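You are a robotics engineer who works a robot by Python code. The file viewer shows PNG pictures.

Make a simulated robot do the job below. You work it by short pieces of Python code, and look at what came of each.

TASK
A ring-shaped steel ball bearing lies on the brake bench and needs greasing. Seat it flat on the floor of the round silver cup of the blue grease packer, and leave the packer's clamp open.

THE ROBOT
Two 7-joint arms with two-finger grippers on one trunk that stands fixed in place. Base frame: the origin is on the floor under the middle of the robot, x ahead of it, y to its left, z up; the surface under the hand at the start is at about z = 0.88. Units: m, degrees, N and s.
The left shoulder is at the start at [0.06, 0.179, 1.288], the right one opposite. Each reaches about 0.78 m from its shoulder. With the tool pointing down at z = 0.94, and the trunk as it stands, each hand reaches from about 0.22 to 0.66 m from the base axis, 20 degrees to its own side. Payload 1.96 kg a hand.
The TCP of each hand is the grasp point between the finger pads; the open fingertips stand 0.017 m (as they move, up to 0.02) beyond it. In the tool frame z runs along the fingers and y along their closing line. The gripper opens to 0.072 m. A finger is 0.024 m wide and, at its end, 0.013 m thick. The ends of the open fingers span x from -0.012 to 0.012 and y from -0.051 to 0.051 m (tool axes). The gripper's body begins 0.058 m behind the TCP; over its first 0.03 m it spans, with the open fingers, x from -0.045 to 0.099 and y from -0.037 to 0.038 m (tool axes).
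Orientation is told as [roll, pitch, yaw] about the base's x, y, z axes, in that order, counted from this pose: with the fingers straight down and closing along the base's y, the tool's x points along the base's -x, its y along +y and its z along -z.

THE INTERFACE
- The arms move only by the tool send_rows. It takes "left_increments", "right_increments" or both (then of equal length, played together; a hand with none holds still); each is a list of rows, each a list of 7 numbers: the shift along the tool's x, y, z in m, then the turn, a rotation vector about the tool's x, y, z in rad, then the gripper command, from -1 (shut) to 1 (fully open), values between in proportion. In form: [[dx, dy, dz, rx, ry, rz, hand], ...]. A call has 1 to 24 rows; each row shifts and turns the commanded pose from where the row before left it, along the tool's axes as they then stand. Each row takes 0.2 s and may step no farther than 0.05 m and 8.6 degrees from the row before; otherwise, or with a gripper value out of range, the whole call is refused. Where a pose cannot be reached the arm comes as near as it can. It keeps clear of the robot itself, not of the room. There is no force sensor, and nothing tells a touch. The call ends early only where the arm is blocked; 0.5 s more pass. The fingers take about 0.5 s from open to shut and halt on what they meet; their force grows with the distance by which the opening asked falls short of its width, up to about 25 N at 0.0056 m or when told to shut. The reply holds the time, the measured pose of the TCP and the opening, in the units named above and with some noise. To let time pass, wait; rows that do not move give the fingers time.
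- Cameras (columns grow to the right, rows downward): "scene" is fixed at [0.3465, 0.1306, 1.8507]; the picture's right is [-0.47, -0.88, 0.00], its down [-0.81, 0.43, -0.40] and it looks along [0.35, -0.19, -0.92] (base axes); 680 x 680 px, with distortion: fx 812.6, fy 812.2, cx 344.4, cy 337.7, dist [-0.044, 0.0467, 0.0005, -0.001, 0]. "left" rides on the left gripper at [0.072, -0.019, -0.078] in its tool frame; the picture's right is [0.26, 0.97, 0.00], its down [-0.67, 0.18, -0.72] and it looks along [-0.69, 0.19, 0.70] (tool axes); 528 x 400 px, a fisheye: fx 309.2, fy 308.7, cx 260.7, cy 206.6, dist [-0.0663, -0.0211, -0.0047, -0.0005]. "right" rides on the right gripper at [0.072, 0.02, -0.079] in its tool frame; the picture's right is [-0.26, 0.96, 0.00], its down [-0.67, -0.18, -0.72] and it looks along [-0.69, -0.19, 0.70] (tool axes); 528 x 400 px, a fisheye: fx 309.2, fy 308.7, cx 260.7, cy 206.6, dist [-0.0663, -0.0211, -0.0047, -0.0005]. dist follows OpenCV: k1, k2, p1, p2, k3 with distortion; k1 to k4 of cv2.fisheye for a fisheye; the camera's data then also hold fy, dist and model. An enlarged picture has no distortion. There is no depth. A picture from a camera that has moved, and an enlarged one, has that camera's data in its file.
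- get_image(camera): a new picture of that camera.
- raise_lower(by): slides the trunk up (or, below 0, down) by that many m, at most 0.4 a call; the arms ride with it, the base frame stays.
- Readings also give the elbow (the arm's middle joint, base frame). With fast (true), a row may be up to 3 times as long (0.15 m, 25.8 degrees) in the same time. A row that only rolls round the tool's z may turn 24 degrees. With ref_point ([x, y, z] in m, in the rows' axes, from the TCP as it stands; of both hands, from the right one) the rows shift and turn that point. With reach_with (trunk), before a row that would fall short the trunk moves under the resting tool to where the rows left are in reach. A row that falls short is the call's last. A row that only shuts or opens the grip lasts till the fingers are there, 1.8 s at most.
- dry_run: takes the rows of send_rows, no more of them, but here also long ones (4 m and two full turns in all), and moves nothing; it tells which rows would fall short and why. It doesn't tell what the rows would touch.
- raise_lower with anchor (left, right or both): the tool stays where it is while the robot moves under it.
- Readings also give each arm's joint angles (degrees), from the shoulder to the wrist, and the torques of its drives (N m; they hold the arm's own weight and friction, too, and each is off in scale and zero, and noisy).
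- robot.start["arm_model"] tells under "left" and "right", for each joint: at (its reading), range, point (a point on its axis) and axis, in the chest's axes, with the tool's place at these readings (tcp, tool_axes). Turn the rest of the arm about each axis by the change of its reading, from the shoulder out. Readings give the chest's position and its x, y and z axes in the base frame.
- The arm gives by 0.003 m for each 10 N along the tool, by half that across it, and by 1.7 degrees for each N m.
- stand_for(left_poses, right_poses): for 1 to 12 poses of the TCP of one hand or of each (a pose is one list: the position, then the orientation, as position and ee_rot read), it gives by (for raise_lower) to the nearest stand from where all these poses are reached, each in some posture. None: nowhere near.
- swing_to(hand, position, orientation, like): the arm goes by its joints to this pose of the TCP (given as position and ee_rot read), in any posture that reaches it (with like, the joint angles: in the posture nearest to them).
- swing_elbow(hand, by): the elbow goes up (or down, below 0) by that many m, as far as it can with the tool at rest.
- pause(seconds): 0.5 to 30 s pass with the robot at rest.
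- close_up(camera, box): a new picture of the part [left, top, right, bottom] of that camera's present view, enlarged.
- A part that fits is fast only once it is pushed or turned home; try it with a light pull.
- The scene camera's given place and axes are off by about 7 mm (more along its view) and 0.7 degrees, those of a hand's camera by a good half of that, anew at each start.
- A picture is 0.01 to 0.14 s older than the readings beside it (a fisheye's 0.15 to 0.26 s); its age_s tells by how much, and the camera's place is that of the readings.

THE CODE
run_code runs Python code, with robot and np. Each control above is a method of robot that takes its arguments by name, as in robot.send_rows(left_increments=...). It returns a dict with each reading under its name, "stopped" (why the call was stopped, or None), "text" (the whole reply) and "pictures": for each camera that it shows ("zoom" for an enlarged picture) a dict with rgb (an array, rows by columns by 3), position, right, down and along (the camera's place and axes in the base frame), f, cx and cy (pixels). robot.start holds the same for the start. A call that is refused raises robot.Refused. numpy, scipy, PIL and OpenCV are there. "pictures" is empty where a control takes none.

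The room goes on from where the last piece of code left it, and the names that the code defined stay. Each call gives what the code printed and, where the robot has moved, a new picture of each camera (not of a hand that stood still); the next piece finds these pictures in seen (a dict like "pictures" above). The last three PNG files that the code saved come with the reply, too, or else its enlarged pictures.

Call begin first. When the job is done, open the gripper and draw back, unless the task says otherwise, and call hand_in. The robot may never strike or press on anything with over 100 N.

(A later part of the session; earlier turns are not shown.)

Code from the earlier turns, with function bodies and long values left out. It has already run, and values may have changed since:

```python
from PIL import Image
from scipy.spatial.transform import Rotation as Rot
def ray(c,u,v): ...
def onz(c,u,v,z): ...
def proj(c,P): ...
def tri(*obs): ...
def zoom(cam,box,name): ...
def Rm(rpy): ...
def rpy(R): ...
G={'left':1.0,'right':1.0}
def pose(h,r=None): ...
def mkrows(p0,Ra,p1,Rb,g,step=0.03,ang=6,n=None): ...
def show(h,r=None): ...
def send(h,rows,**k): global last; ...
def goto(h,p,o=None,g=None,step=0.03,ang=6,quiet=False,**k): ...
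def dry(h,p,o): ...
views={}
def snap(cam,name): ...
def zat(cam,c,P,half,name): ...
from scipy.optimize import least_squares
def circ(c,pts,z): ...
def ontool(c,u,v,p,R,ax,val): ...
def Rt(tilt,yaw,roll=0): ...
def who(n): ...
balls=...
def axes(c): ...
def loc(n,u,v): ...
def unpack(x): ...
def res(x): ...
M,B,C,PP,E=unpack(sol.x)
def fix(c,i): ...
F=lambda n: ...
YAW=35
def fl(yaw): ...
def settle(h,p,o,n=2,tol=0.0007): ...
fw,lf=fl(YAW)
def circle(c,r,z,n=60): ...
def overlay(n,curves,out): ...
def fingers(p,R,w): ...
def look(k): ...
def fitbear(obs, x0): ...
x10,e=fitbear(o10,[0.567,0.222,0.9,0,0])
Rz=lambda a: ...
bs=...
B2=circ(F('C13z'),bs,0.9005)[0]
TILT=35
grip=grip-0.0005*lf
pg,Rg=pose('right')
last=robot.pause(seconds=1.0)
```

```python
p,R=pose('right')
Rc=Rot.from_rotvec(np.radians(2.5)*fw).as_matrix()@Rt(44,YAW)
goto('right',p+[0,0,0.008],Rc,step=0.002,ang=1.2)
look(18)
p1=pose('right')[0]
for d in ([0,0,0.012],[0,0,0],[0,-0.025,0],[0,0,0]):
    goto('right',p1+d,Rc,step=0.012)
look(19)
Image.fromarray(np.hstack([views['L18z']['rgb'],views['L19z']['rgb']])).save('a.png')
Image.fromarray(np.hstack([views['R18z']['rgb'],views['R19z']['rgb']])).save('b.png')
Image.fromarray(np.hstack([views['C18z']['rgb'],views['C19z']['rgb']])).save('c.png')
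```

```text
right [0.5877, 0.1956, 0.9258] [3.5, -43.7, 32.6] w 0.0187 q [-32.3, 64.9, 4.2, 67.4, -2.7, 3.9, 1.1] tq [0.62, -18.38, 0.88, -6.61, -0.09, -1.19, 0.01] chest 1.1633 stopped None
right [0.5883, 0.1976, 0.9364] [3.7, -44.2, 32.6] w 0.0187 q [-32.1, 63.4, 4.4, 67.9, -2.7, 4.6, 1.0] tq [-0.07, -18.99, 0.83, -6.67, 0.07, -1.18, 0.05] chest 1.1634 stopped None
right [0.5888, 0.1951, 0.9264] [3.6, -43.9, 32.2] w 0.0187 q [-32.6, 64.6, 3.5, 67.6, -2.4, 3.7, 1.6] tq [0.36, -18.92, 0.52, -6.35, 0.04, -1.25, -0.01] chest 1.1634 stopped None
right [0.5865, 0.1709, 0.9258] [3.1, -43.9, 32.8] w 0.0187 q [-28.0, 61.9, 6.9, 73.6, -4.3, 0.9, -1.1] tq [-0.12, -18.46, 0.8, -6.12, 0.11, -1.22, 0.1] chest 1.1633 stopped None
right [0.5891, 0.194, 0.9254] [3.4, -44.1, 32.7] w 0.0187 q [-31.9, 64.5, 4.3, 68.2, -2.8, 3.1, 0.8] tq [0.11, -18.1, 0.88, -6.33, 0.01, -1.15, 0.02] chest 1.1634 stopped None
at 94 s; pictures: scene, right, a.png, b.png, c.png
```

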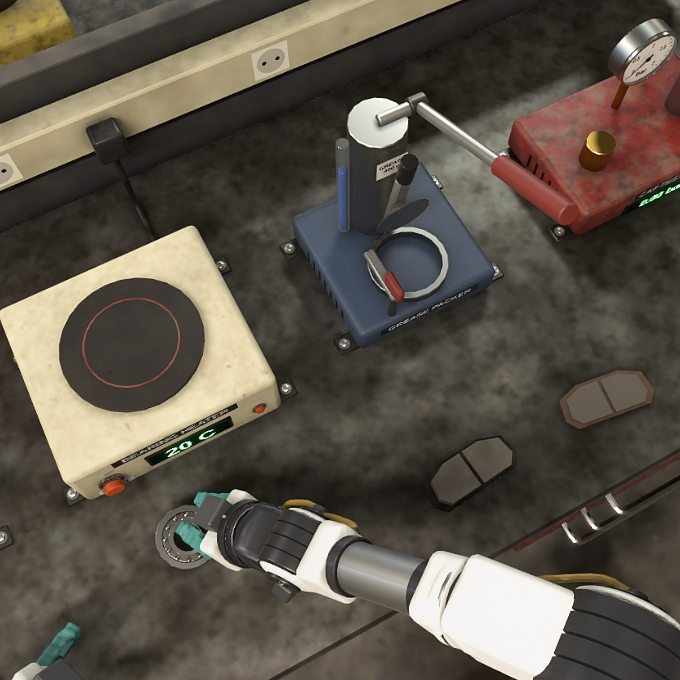

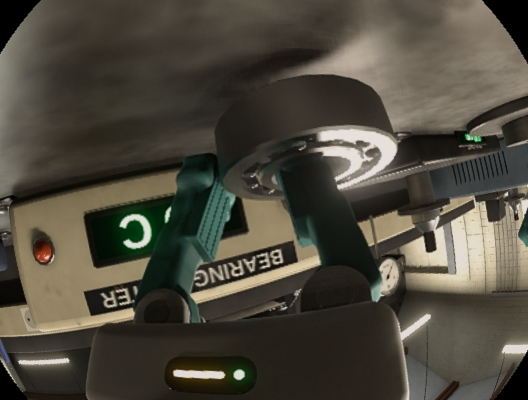

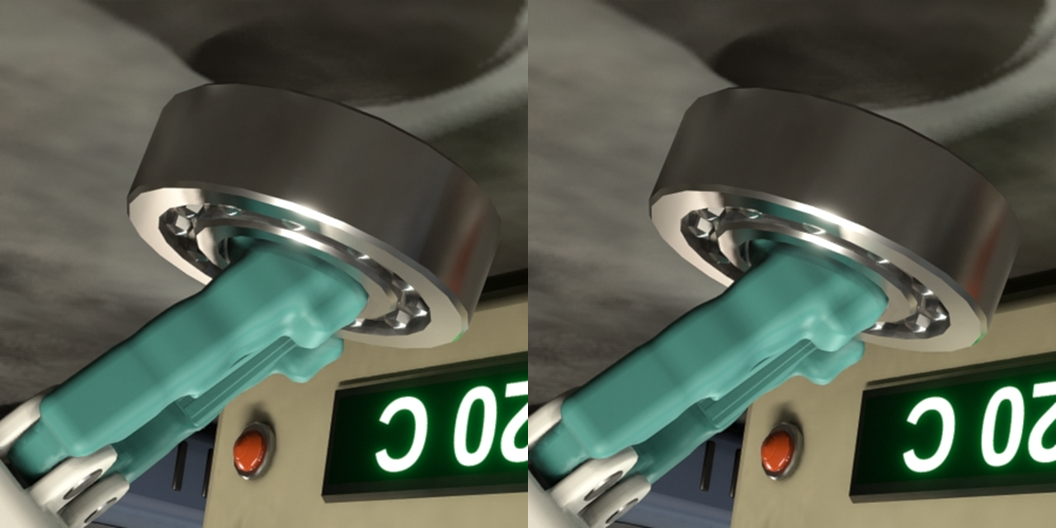

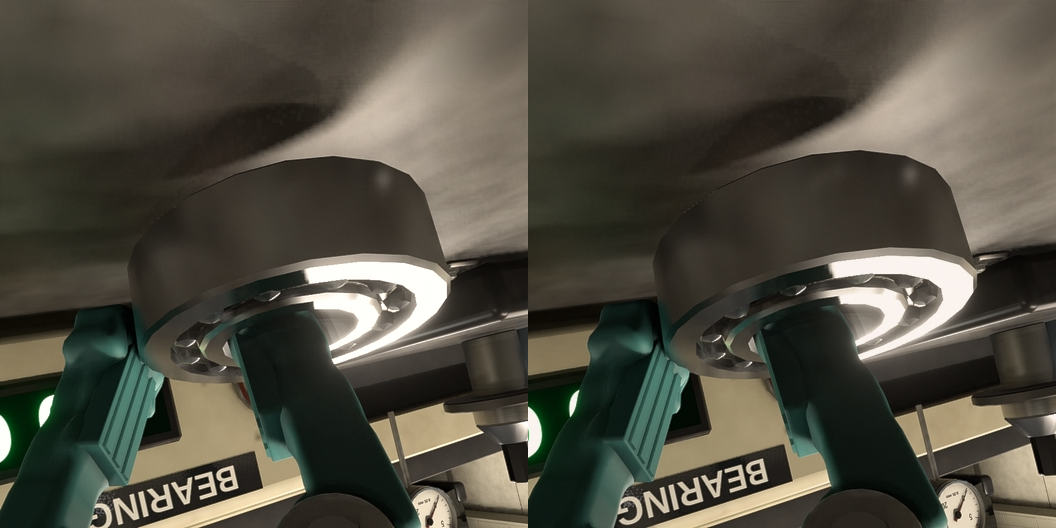

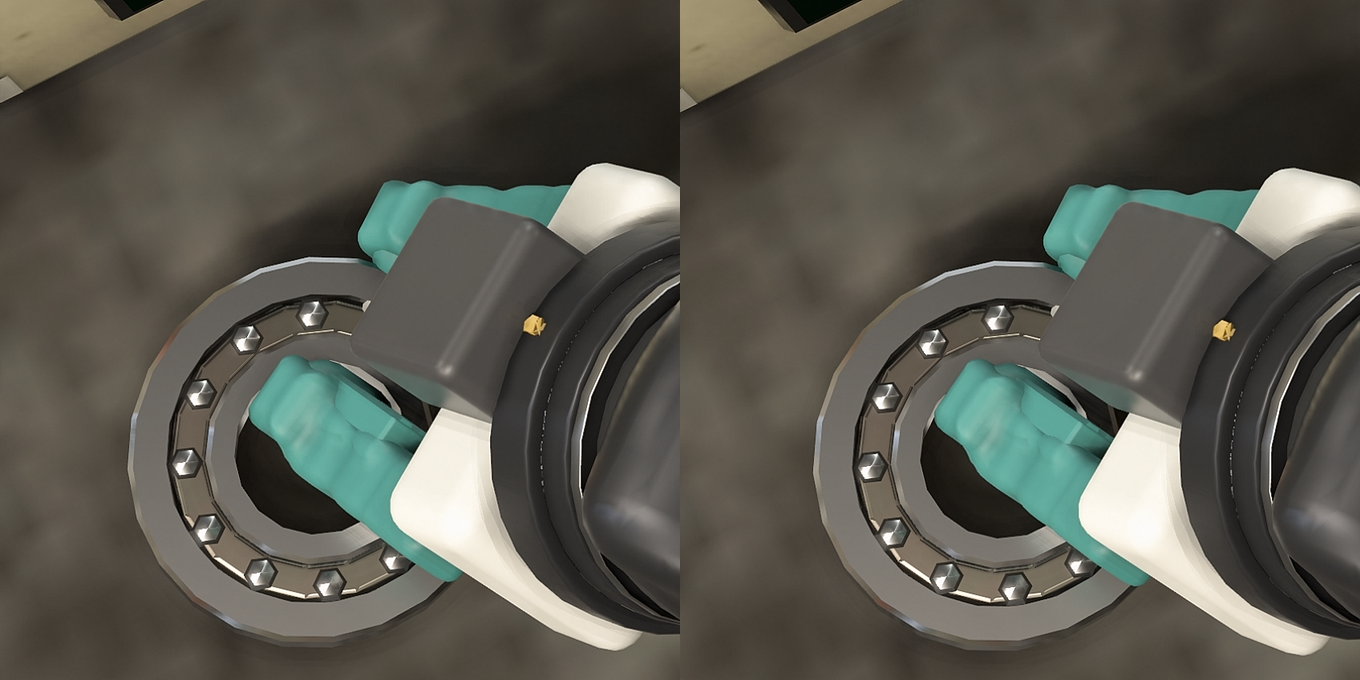

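```python
o19=[(F('L19z'),[(122,207),(130,196),(165,189),(215,192),(270,203),(330,226),(385,257),(430,293),(458,325),(452,342),(420,351),(380,350),(135,232),(165,258)],0.0352,0.0005),
(F('L19z'),[(185,88),(215,87),(270,95),(340,117),(410,152),(465,190)],0.0355,0.019),
(F('C19z'),[(318,319),(252,342),(206,396),(192,466),(213,532),(266,577),(335,587),(401,563)],0.0251,0)]
p,R=pose('right')
x19,e=fitbear(o19,[0.58,0.222,0.92,-0.2,-0.1]);print(x19,e)
n=np.r_[x19[3:]-x10[3:],1];n/=np.linalg.norm(n);d=x19[:3]-p
print('off',d@fw,d@lf,d[2],'tilt',np.degrees(np.arcsin([n@fw,n@lf])))
off_t=R.T@d; n_t=R.T@n
Rcup=Rz(-45)@Rc
def carry(pt,Rb,step=0.01,ang=1.5):
    goto('right',pt,Rb,step=step,ang=ang)
    assert last['right_grip_width']>0.015,'lost'
carry([0.585,0.15,0.945],Rz(-5)@Rc)
carry([0.585,0.02,0.948],Rz(-20)@Rc)
carry([0.61,-0.10,0.97],Rz(-35)@Rc)
carry([0.635,-0.197,0.995],Rcup)
print(Rcup@off_t,Rcup@n_t,last['right_elbow'])
dry('right',[0.745,-0.195,0.99],Rcup)
dry('right',[0.745,-0.195,0.965],Rcup)
```

```text
[ 0.5779  0.218   0.9204 -0.1827 -0.1499] 0.0004914114700092108
off 0.00463727927372978 0.026067703508197367 -0.004965305830378686 tilt [-15.0134  -2.6251]
right [0.5839, 0.1508, 0.947] [3.4, -44.0, 27.5] w 0.0187 q [-31.2, 56.0, 1.1, 80.3, -0.8, -0.5, 3.1] tq [-0.11, -17.32, 0.08, -6.7, 0.14, -1.11, 0.05] chest 1.1633 stopped None
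right [0.5842, 0.0186, 0.9461] [3.6, -43.7, 12.6] w 0.0187 q [-25.1, 47.1, -4.6, 98.3, 2.9, -9.0, 6.2] tq [0.32, -15.39, -0.49, -5.76, 0.0, -1.2, 0.0] chest 1.1633 stopped None
right [0.6102, -0.0994, 0.9703] [3.4, -43.7, -2.4] w 0.0187 q [-17.9, 43.3, -9.9, 100.4, 5.8, -6.7, 8.4] tq [0.93, -15.01, -1.12, -5.87, -0.08, -1.2, 0.02] chest 1.1618 stopped None
right [0.6353, -0.1963, 0.995] [3.5, -44.1, -12.2] w 0.0187 q [-7.7, 42.9, -10.2, 95.5, 4.9, -1.8, 8.8] tq [0.83, -16.1, -1.08, -6.07, -0.03, -1.27, 0.0] chest 1.1618 stopped None
[ 0.0091  0.0249 -0.005 ] [-0.2607 -0.0013  0.9654] [0.2657, -0.1556, 1.3388]
every row is in reach
every row is in reach
at 104 s; pictures: scene, right
```

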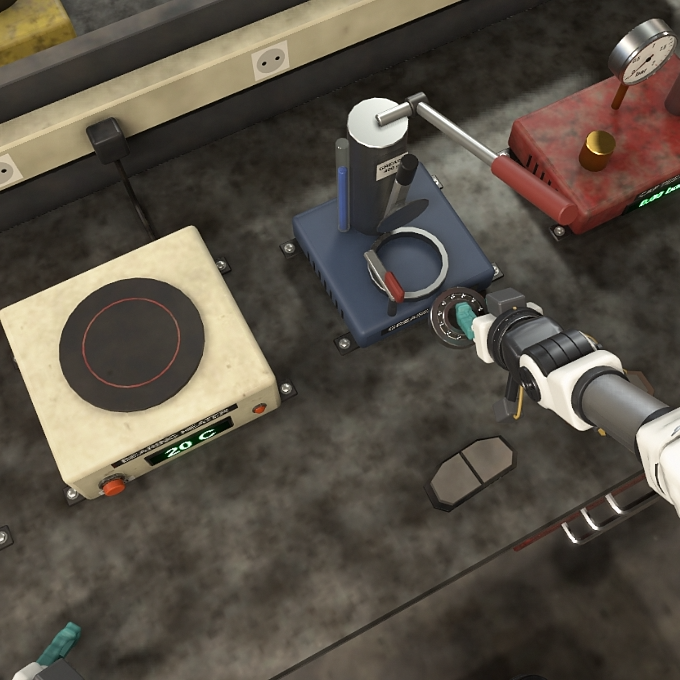

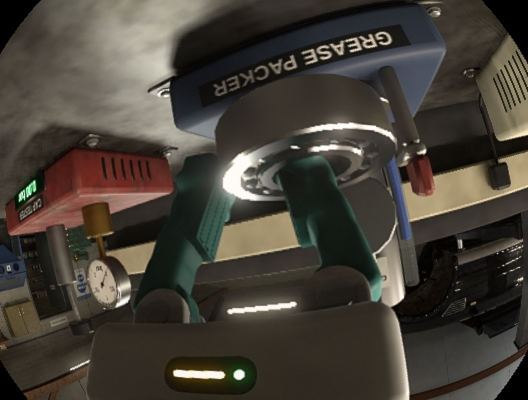

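```python
goto('left',[0.52,0.28,1.08],Rt(45,-62))
dry('left',[0.65,-0.005,1.05],Rt(47,-60))
goto('left',[0.65,-0.005,1.05],Rt(47,-60))
def look2(k,P=None):
    P=np.array([C[0]-0.01,C[1],0.965]) if P is None else P
    c=snap('left','L%d'%k); zat('left',c,P,60,'L%dz'%k)
    c=snap('right','R%d'%k); zat('right',c,pose('right')[0]+[0.01,0.025,-0.012],150,'R%dz'%k)
    c=snap('scene','C%d'%k); zat('scene',c,P,70,'C%dz'%k)
look2(20)
```

```text
left [0.5206, 0.2795, 1.0813] [-0.3, -44.7, -61.9] w 0.0717 q [62.2, 42.1, 45.6, 92.2, 19.9, 55.2, -99.1] tq [0.32, -16.02, 3.98, -3.12, 0.55, 0.2, -0.02] chest 1.1618 stopped None
every row is in reach
left [0.6504, -0.0044, 1.0513] [-0.1, -46.9, -59.9] w 0.0717 q [13.8, 57.6, 37.2, 67.1, 14.7, 35.1, -69.5] tq [0.49, -22.27, 3.95, -3.01, 0.37, -0.42, 0.01] chest 1.164 stopped None
at 109 s; pictures: scene, left, L20z.png, R20z.png, C20z.png
```

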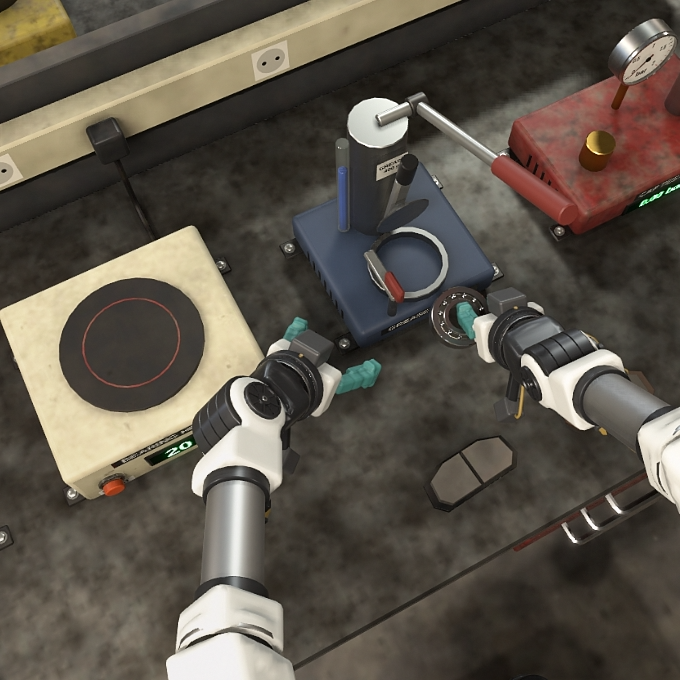

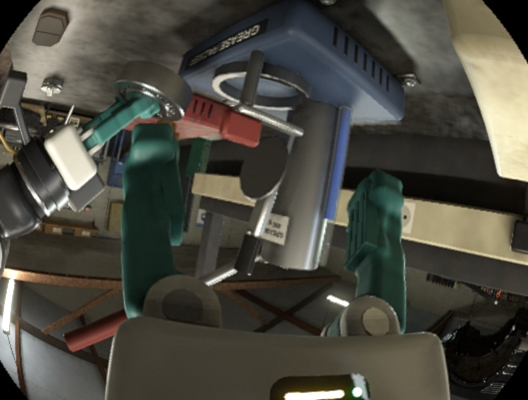

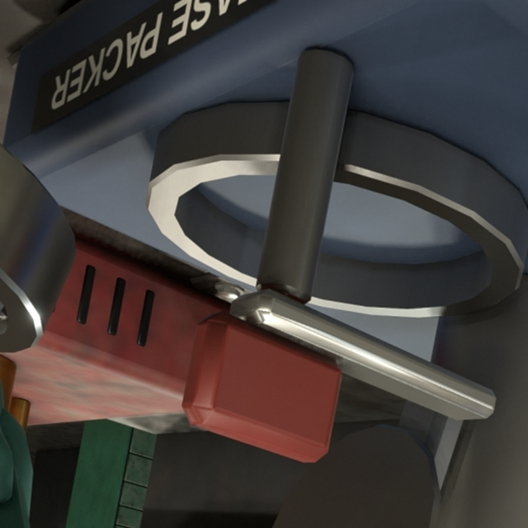

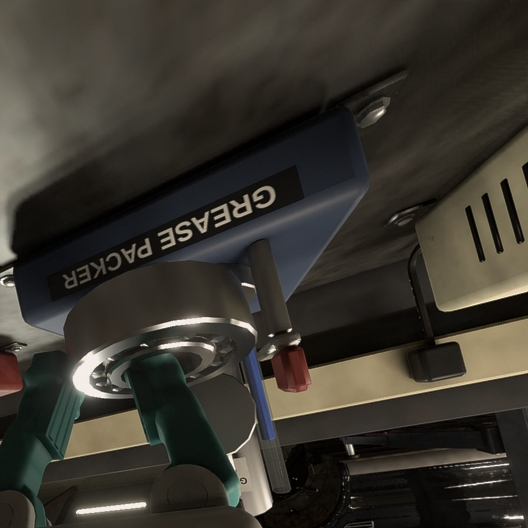

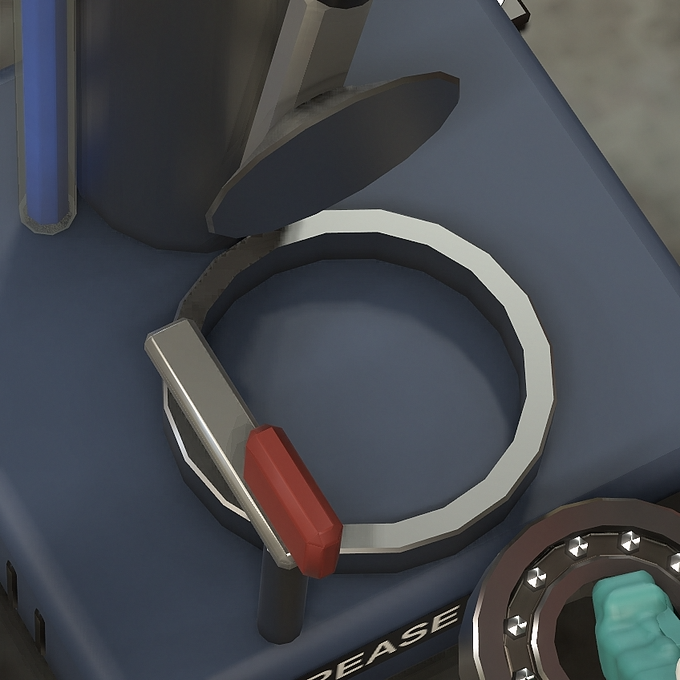

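```python
print('lid bottom',tri((F('L20z'),385,425),(F('R4z'),352,436),(F('R2z'),335,388)))
print('lid left/bottom (scene,R5)',tri((F('L20z'),385,425),(F('R5z'),330,190)))
print('lid top',tri((F('R3z'),352,497),(F('C20z'),365,88)))
print('latch tip R corner',tri((F('R5z'),161,135),(F('C20z'),189,320)),'L corner',tri((F('R5z'),127,115),(F('C20z'),147,337),(F('L20z'),496,402)))
print('red top',tri((F('R5z'),128,232),(F('C20z'),272,428),(F('L20z'),322,460)))
print('post top',tri((F('L20z'),283,295),(F('R4z'),410,312)))
print(circ(F('L20z'),[(175,210),(185,190),(215,178),(270,175),(335,180),(400,200),(460,228),(492,265),(480,290),(445,305),(390,307),(200,247),(250,278)],C[2]))
print(circ(F('C20z'),[(524,378),(513,331),(485,288),(441,254),(388,236),(333,233),(281,246),(522,427),(502,470),(467,503),(420,522),(368,526)],C[2]))
```

```text
lid bottom (array([ 0.7827, -0.162 ,  0.9871]), [0.0027, 0.0016, 0.0034])
lid left/bottom (scene,R5) (array([ 0.7999, -0.1874,  0.9767]), [0.0028, 0.0028])
lid top (array([ 0.7769, -0.1716,  1.0536]), [0.0003, 0.0003])
latch tip R corner (array([ 0.7731, -0.1248,  0.9873]), [0.0004, 0.0004]) L corner (array([ 0.776 , -0.1146,  0.9827]), [0.0008, 0.0005, 0.0007])
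red top (array([ 0.7284, -0.1201,  1.0083]), [0.0009, 0.0019, 0.0017])
post top (array([ 0.714 , -0.1227,  0.9778]), [0.0007, 0.0007])
(array([ 0.7535, -0.1632,  0.0423]), np.float64(0.0019112268224308615))
(array([ 0.7569, -0.1671,  0.044 ]), np.float64(0.0013506192203076375))
at 109 s; pictures: none, as the robot has not moved
```

```python
lid={'R3z':[(252,400),(258,455),(283,483),(318,497),(360,497),(400,480),(428,447),(441,400),(436,355),(330,299),(295,310),(265,350)],
'R5z':[(240,112),(250,65),(280,28),(322,8),(375,8),(430,20),(478,48),(505,90),(506,135),(490,172),(452,198),(400,204),(345,198),(295,180),(258,150)],
'C20z':[(214,235),(216,212),(245,175),(290,135),(345,103),(400,80),(440,73),(458,80),(457,103),(428,145),(380,182),(320,213),(265,233)],
'z6':[(56,435),(65,462),(100,476),(150,476),(200,462),(250,435),(275,400),(270,372),(235,355),(180,353),(120,370),(75,400)]}
RS=[(np.array([ray(F(n),*p)[1] for p in l]),F(n)['position']) for n,l in lid.items()]
def lidpts(x,m=720):
    n=np.array([1,x[3],x[4]]);n/=np.linalg.norm(n);e1=np.cross(n,[0,1,0]);e1/=np.linalg.norm(e1);e2=np.cross(n,e1)
    a=np.linspace(0,2*np.pi,m)[:,None];return x[:3]+x[5]*(np.cos(a)*e1+np.sin(a)*e2),n
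def f(x):
    Q,n=lidpts(x);out=[]
    for d,o in RS:
        t=((x[:3]-o)@n)/(d@n);sg=np.sign(np.linalg.norm(o+d*t[:,None]-x[:3],axis=1)-x[5])
        out+=list(sg*np.linalg.norm(np.cross((Q-o)[None],d[:,None]),axis=2).min(1))
    return np.array(out)
s=least_squares(f,[0.785,-0.168,1.02,0,0.2,0.036],x_scale=[.001]*3+[.03,.03,.001]);Q,n=lidpts(s.x)
print(s.x,np.sqrt(np.mean(s.fun**2)),Q[Q[:,2].argmin()],Q[Q[:,2].argmax()])
carry([0.70,-0.197,0.987],Rcup,step=0.008)
look2(21)
```

```text
[ 0.7798 -0.1691  1.02   -0.0121  0.1713  0.0351] 0.0013017828933471994 [ 0.7857 -0.1692  0.9853] [ 0.7738 -0.1691  1.0546]
right [0.7011, -0.1982, 0.987] [4.0, -44.1, -13.1] w 0.0187 q [-6.3, 54.8, -10.3, 74.2, 5.7, 7.7, 9.9] tq [0.46, -18.26, -1.08, -6.71, -0.02, -1.27, 0.04] chest 1.164 stopped None
at 111 s; pictures: scene, right, L21z.png, R21z.png, C21z.png
```

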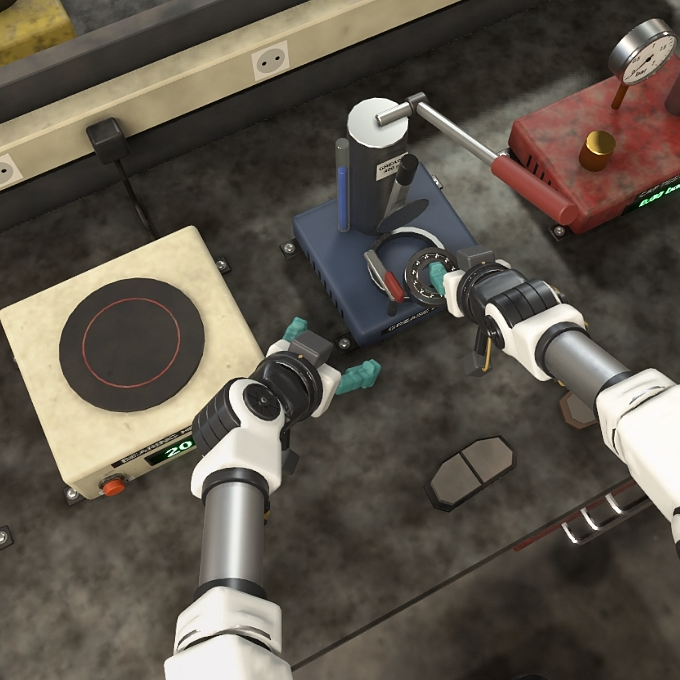

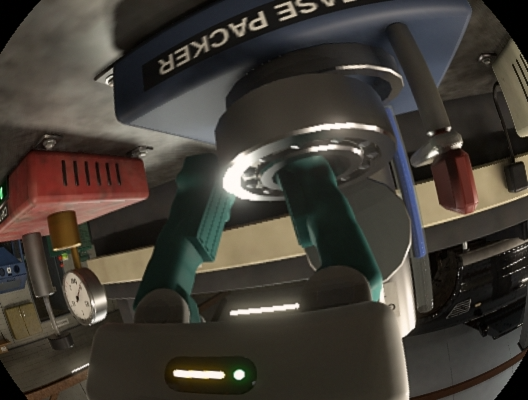

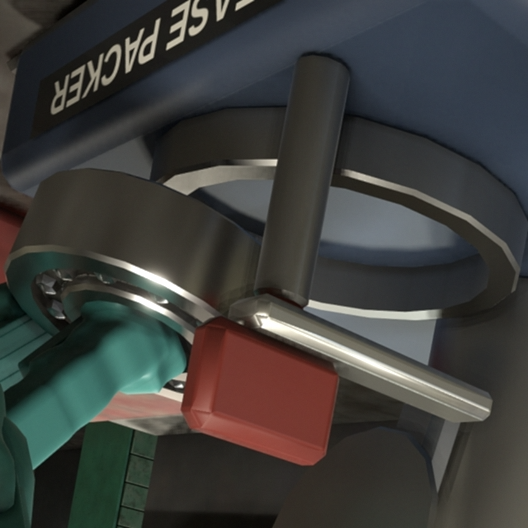

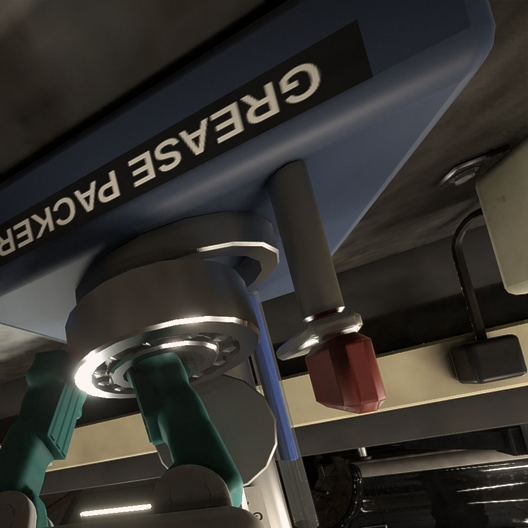

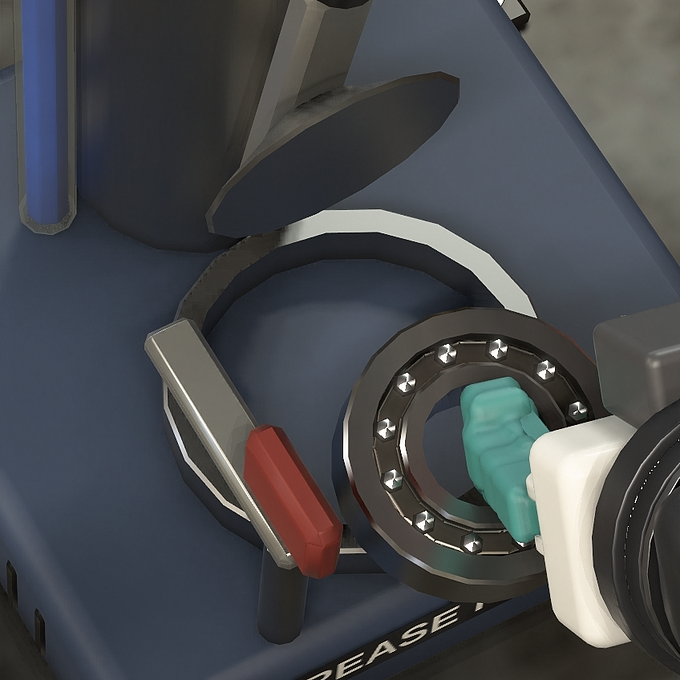

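```python
p,R=pose('right')
bl=[(577,410),(545,370),(498,349),(447,353),(405,383),(386,428),(392,479),(423,521),(472,542)]
o=[(F('C21z'),bl,0.0251,0),(F('L21z'),[(7,262),(15,250),(45,245),(85,251),(130,267),(175,289),(210,312),(15,295)],0.0352,0.0005),(F('L21z'),[(45,178),(70,169),(110,170),(160,184),(210,208),(250,233)],0.0355,0.019)]
x21,e=fitbear(o,[*(p+R@off_t),-0.26,0]);print(x21,e,p+R@off_t,R@n_t)
cur=[(circle(C,0.0437,C[2]),(255,0,0)),(circle(C,0.0437,C[2]-0.013),(0,0,255))]
def bearcurves(p,R):
    c=p+R@off_t;n=R@n_t;e1=np.cross(n,[0,1,0]);e1/=np.linalg.norm(e1);e2=np.cross(n,e1);a=np.linspace(0,2*np.pi,60)[:,None]
    return [(c-h*n+r*(np.cos(a)*e1+np.sin(a)*e2),(255,255,0)) for r,h in((0.0355,0),(0.0355,0.019),(0.016,0))]
for n in('L21z','R21z','C21z'): overlay(n,cur+bearcurves(p,R),'o'+n)
```

```text
[ 0.7099 -0.1744  0.981  -0.2321  0.0181] 0.0006644562009942148 [ 0.7104 -0.1734  0.9822] [-0.2647 -0.0054  0.9643]
at 111 s; pictures: oL21z.png, oR21z.png, oC21z.png
```

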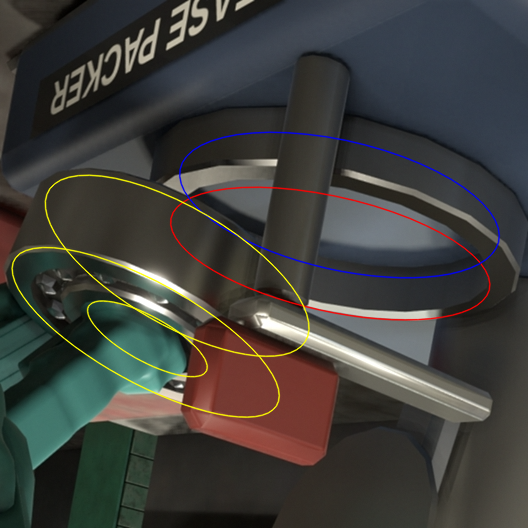

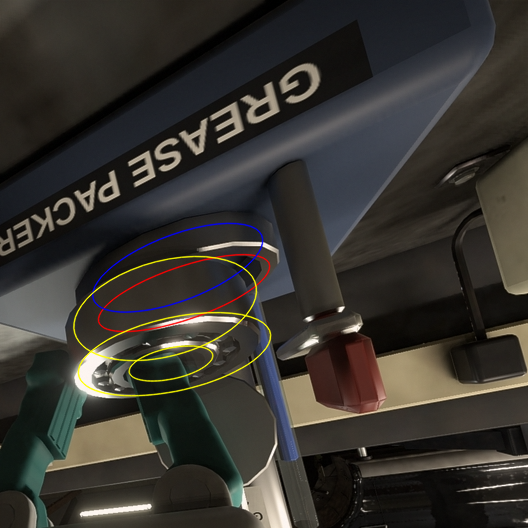

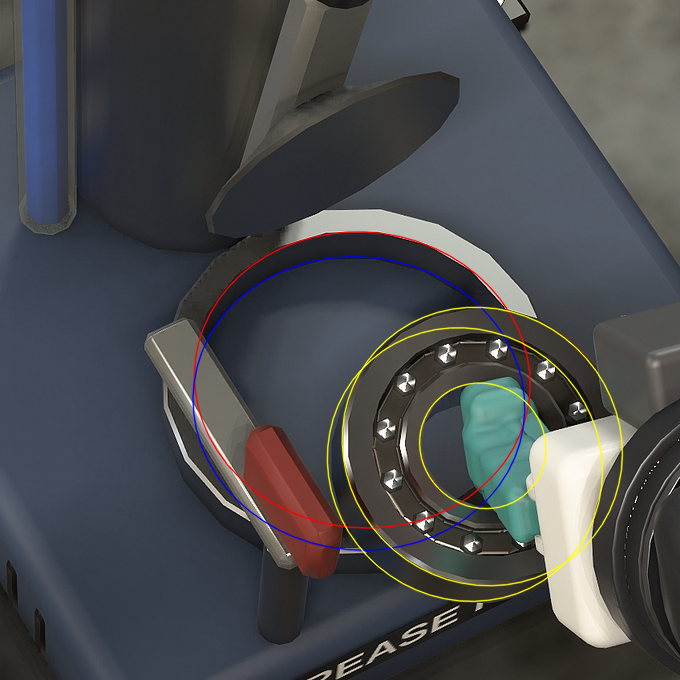

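```python
carry([0.73,-0.192,0.985],Rcup,step=0.005)
carry([0.7365,-0.1915,0.983],Rcup,step=0.002)
look2(22)
p,R=pose('right')
for n in('L22z','C22z'): overlay(n,cur+bearcurves(p,R),'o'+n)
Image.fromarray(np.hstack([views['L22z']['rgb'],views['R22z']['rgb']])).save('a.png')
```

```text
right [0.7311, -0.1926, 0.9835] [3.2, -43.9, -12.2] w 0.0187 q [-6.6, 62.2, -11.5, 60.9, 5.7, 13.8, 11.1] tq [0.29, -18.43, -1.66, -7.17, 0.01, -1.3, 0.02] chest 1.164 stopped None
right [0.7358, -0.1906, 0.9844] [3.2, -43.9, -12.2] w 0.0187 q [-6.7, 63.7, -11.8, 58.1, 5.7, 15.2, 11.4] tq [0.36, -19.06, -1.53, -6.76, -0.01, -1.32, 0.03] chest 1.164 stopped None
at 114 s; pictures: scene, right, oL22z.png, oC22z.png, a.png
```

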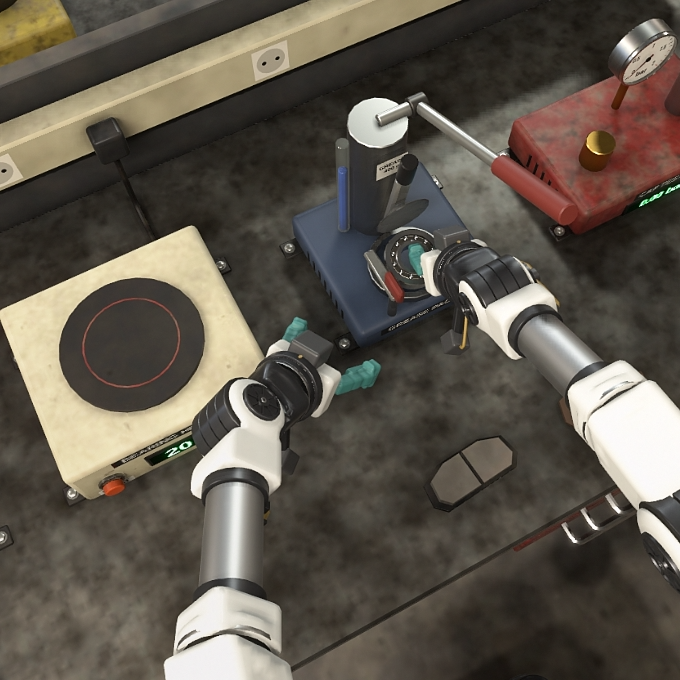

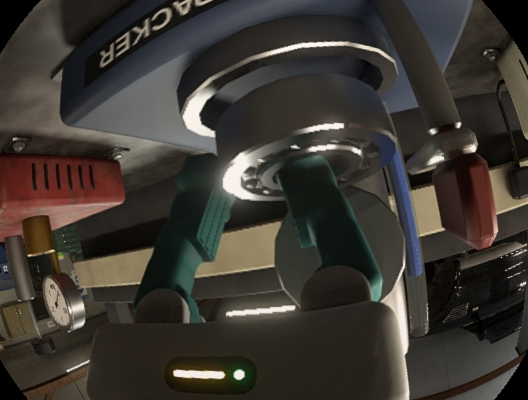

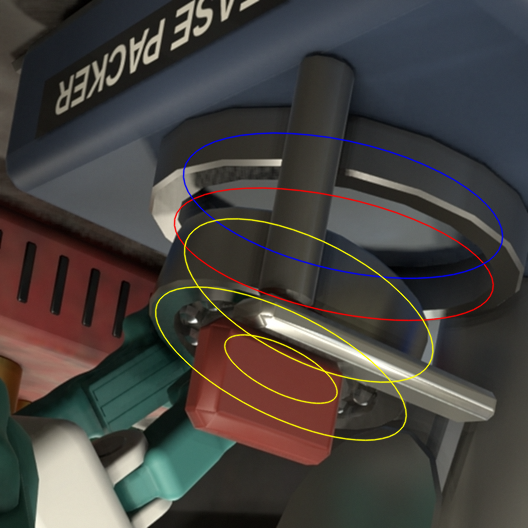

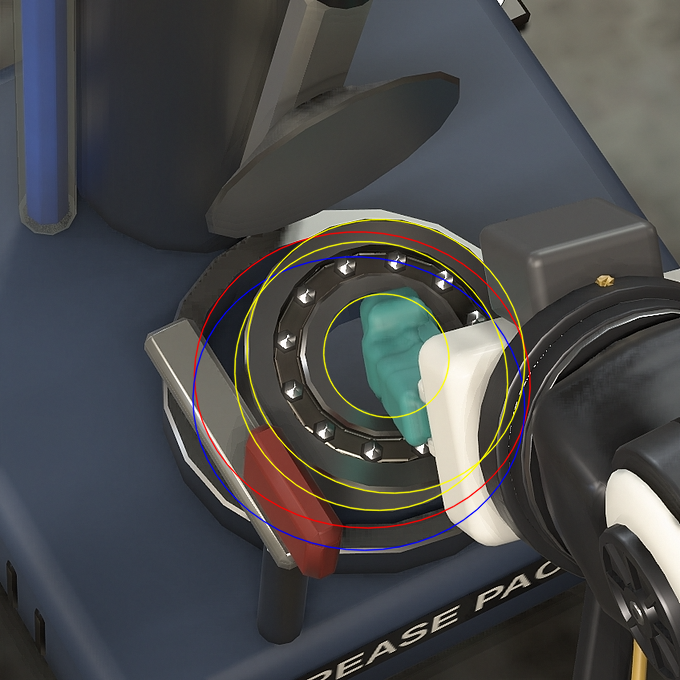

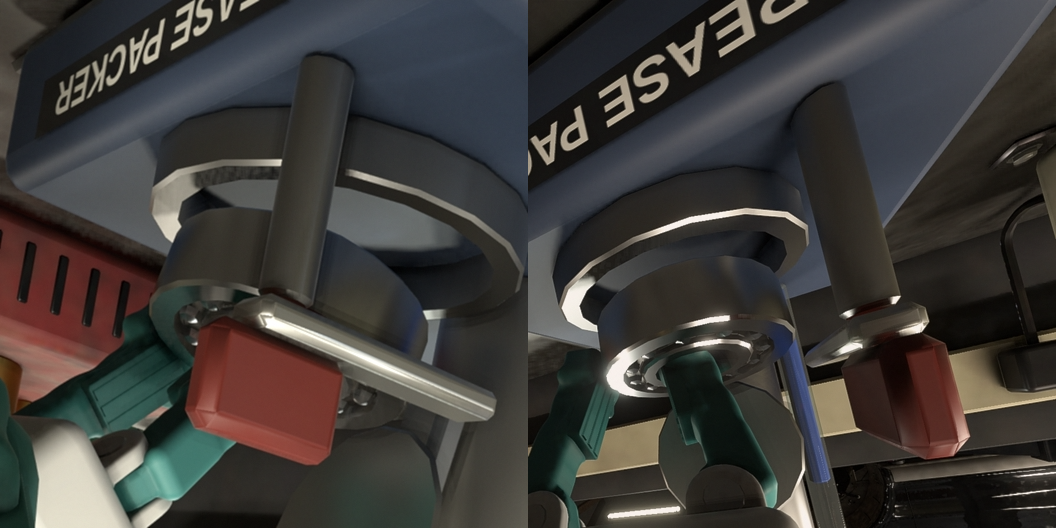

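```python
def rel(h,ds,g=None):
    p,R=pose(h); g=G[h] if g is None else g
    gs=g if np.ndim(g) else [g]*len(ds)
    send(h,[[*map(float,R.T@np.array(d)),0,0,0,float(x)] for d,x in zip(ds,gs)]); G[h]=float(gs[-1]); show(h)
rel('right',[[0.001,0,-0.0015]]*2+[[0.0008,0,-0.002]]*5)
look2(23)
p,R=pose('right')
Image.fromarray(views['C23z']['rgb']).save('c.png')
Image.fromarray(np.hstack([views['L23z']['rgb'],views['R23z']['rgb']])).save('a.png')
```

```text
right [0.7426, -0.1906, 0.9712] [3.2, -44.1, -12.1] w 0.0187 q [-6.4, 67.2, -11.9, 54.0, 5.8, 15.7, 11.9] tq [0.4, -19.05, -1.61, -6.94, 0.02, -1.1, -0.02] chest 1.164 stopped None
at 116 s; pictures: scene, right, C23z.png, c.png, a.png
```

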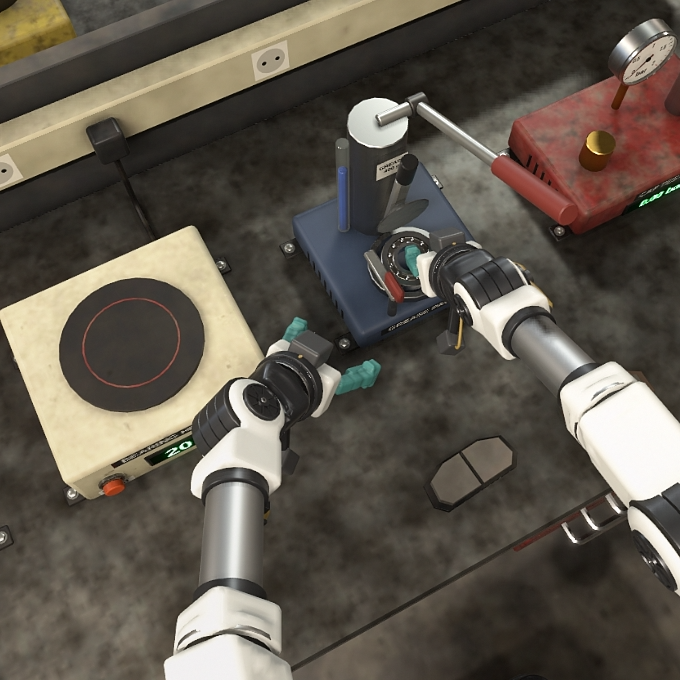

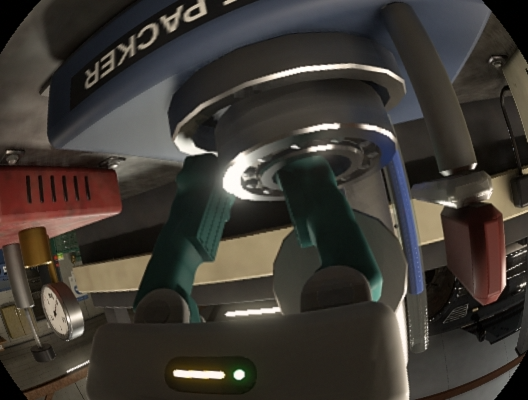

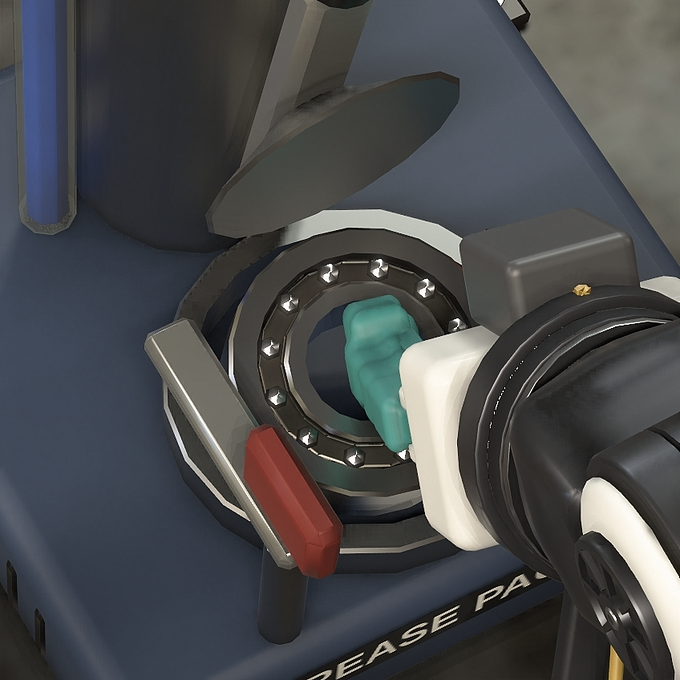

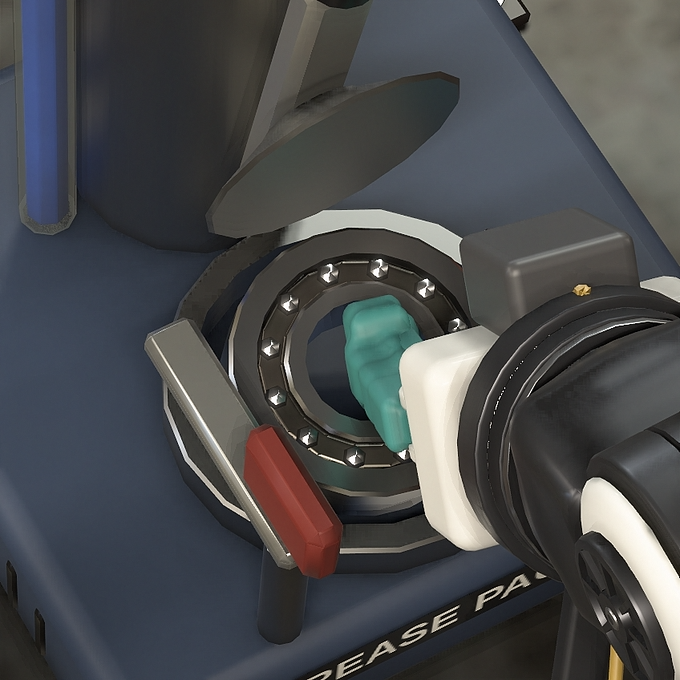

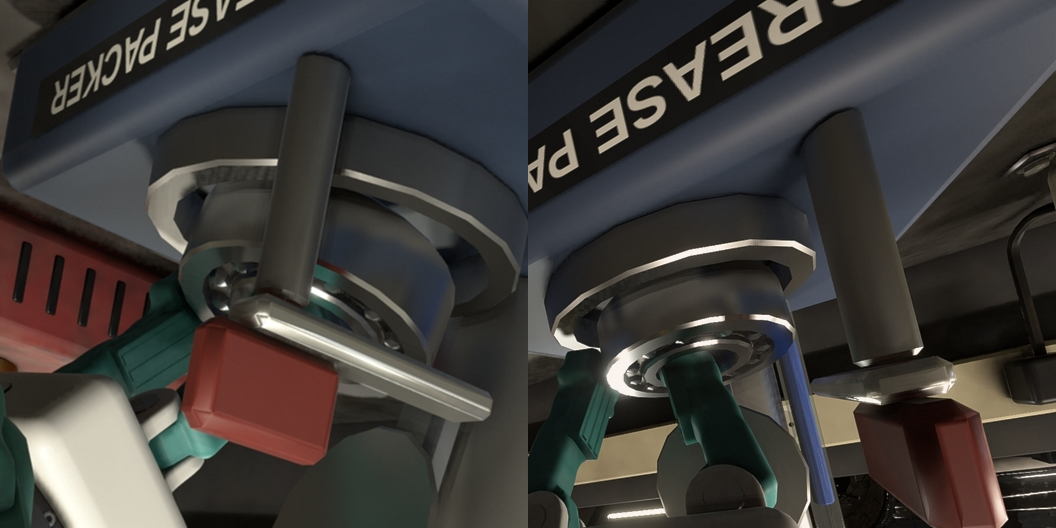

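```python
rel('right',[[0,0.0015,-0.0005]]*2)
for i in range(4):
    rel('right',[[0,0,-0.001]]*2)
    if last['right_joint torques'][1]>-16.5: break
look2(24)
Image.fromarray(np.hstack([views['L24z']['rgb'],views['R24z']['rgb']])).save('a.png')
```

```text
right [0.7422, -0.1852, 0.97] [3.1, -43.9, -12.1] w 0.0187 q [-7.1, 67.2, -12.4, 54.3, 5.9, 15.6, 12.6] tq [0.72, -19.93, -1.36, -6.83, -0.07, -1.29, 0.01] chest 1.164 stopped None
right [0.7419, -0.1856, 0.9674] [3.1, -43.9, -12.1] w 0.0187 q [-7.1, 67.7, -12.5, 53.7, 5.9, 15.7, 12.7] tq [0.07, -19.6, -1.86, -6.91, -0.02, -1.27, 0.06] chest 1.164 stopped None
right [0.741, -0.1865, 0.9661] [3.1, -43.9, -12.1] w 0.0187 q [-7.0, 68.0, -12.4, 53.6, 5.9, 15.5, 12.6] tq [0.4, -19.39, -1.22, -6.84, -0.03, -1.27, -0.01] chest 1.164 stopped None
right [0.742, -0.1855, 0.9638] [3.1, -43.9, -12.1] w 0.0187 q [-6.9, 68.0, -12.3, 53.7, 5.9, 15.3, 12.5] tq [0.07, -19.83, -1.98, -6.96, -0.06, -1.23, 0.05] chest 1.164 stopped None
right [0.7425, -0.1851, 0.9631] [3.2, -43.9, -12.1] w 0.0187 q [-6.9, 68.6, -12.3, 53.0, 5.9, 15.6, 12.6] tq [0.83, -17.29, -1.28, -6.09, -0.02, -0.97, -0.07] chest 1.1641 stopped None
at 120 s; pictures: scene, right, R24z.png, C24z.png, a.png
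```

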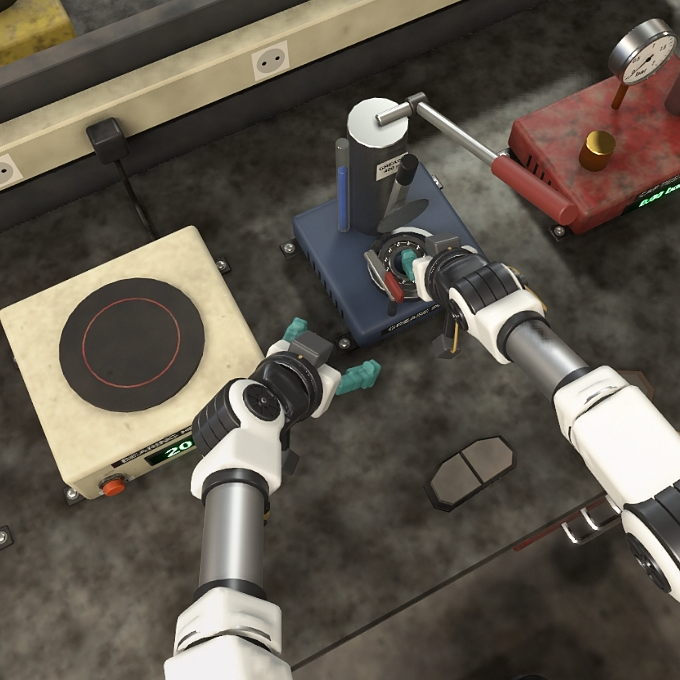

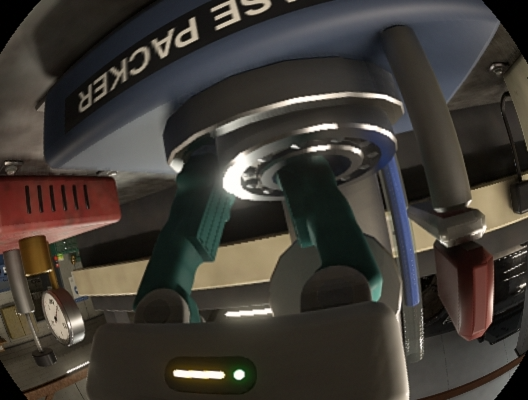

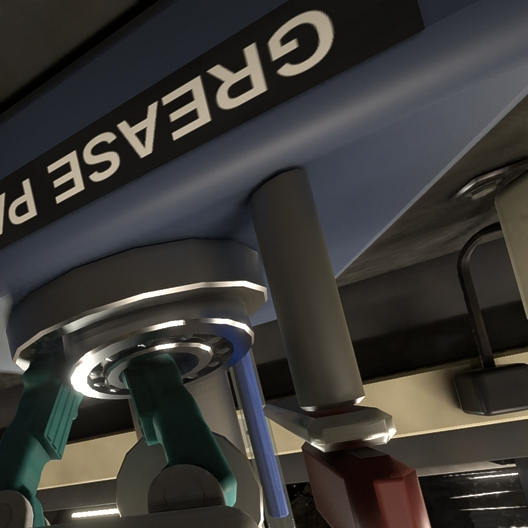

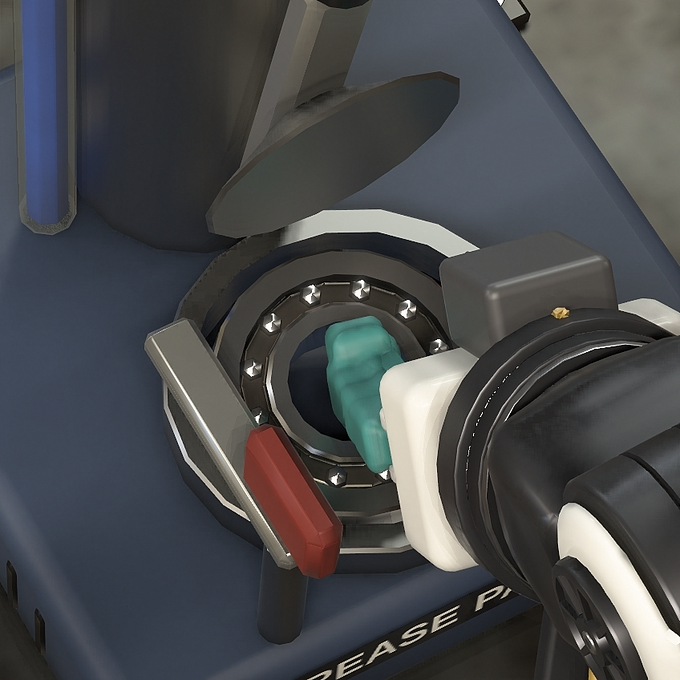

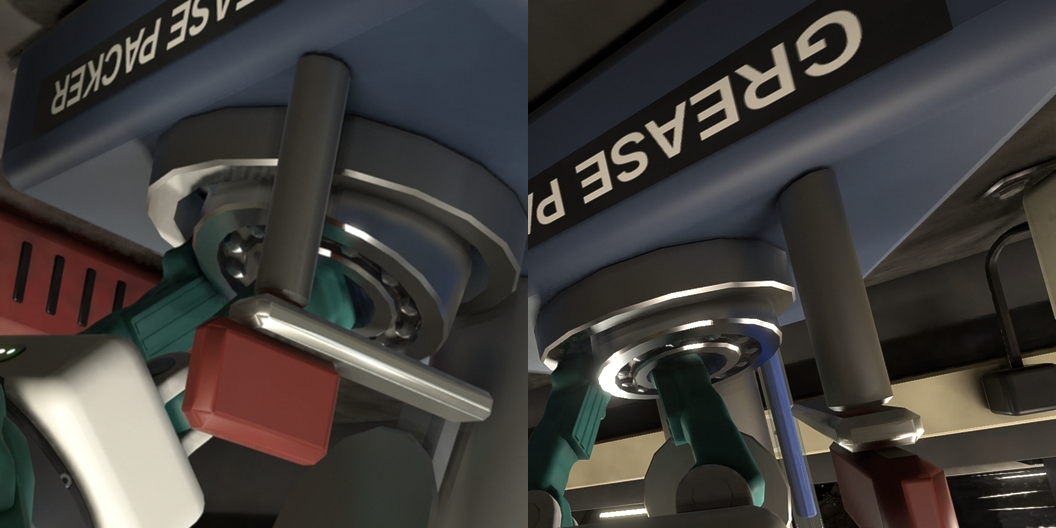

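```python
p,R=pose('right')
n=R@n_t;dn=np.array([0,0,-1.]);dn=dn-n*(dn@n);dn/=np.linalg.norm(dn)
piv=p+R@off_t-0.019*n+0.035*dn;print(piv,n)
def pivot(a):
    Q=Rot.from_rotvec([0,np.radians(a),0]).as_matrix();return piv+Q@(p-piv),Q@R
for a in(3,6,9,12):
    pp,RR=pivot(a);print(a,pp,rpy(RR));dry('right',pp,RR)
```

```text
[ 0.7227 -0.1601  0.9306] [-0.2593  0.0013  0.9658]
3 [ 0.7442 -0.1851  0.962 ] [  2.3676 -40.9635 -11.5382]
every row is in reach
6 [ 0.7458 -0.1851  0.9608] [  1.6062 -38.0216 -11.0538]
every row is in reach
9 [ 0.7473 -0.1851  0.9596] [  0.9037 -35.0751 -10.6353]
every row is in reach
12 [ 0.7488 -0.1851  0.9583] [  0.2502 -32.1249 -10.2735]
every row is in reach
at 120 s; pictures: scene
```

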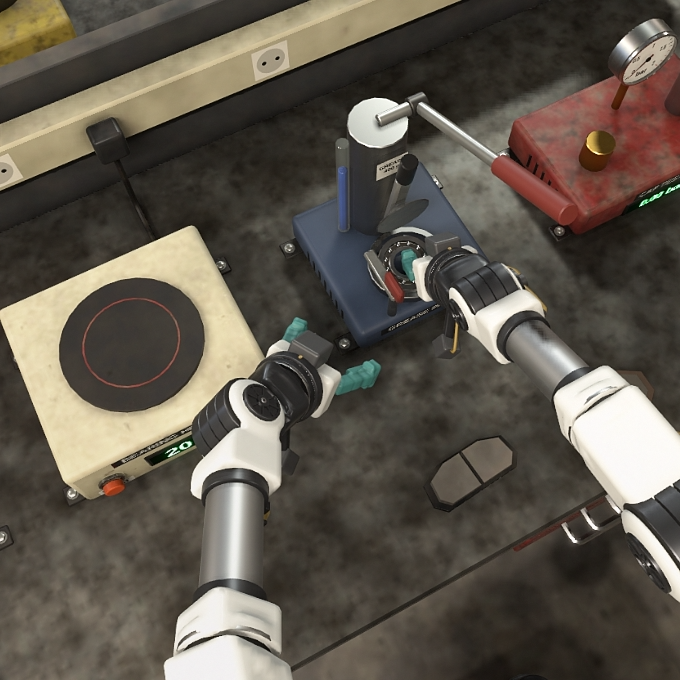

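```python
pc,Rcur=p.copy(),R.copy()
def pivto(a,dy=0):
    global pc,Rcur
    pp,RR=pivot(a);pp=pp+[0,dy,0]
    send('right',mkrows(pc,Rcur,pp,RR,G['right'],n=3));pc,Rcur=pp,RR;show('right')
for a,dy in((3,-0.0005),(6,-0.001),(9,-0.001)):
    pivto(a,dy)
    tq=last['right_joint torques']
    if tq[1]>-14.5 or abs(tq[0])>4: break
look2(25)
Image.fromarray(np.hstack([views['L25z']['rgb'],views['R25z']['rgb']])).save('a.png')
```

```text
right [0.7435, -0.186, 0.9624] [3.0, -40.5, -11.9] w 0.0187 q [-5.8, 70.4, -11.4, 48.0, 6.0, 21.8, 11.9] tq [1.12, -17.52, -1.2, -5.51, -0.14, -0.6, -0.08] chest 1.1641 stopped None
right [0.746, -0.1866, 0.9617] [2.0, -37.7, -11.2] w 0.0187 q [-5.2, 73.4, -11.7, 41.3, 5.8, 28.5, 12.1] tq [1.65, -17.06, -1.13, -6.0, -0.17, -0.65, -0.04] chest 1.164 stopped None
right [0.7456, -0.1863, 0.9594] [1.5, -35.0, -11.1] w 0.0187 q [-4.4, 76.7, -11.4, 34.1, 5.8, 34.9, 12.0] tq [0.36, -17.27, -0.82, -6.02, 0.03, -0.51, -0.13] chest 1.164 stopped None
at 123 s; pictures: scene, right, R25z.png, C25z.png, a.png
```

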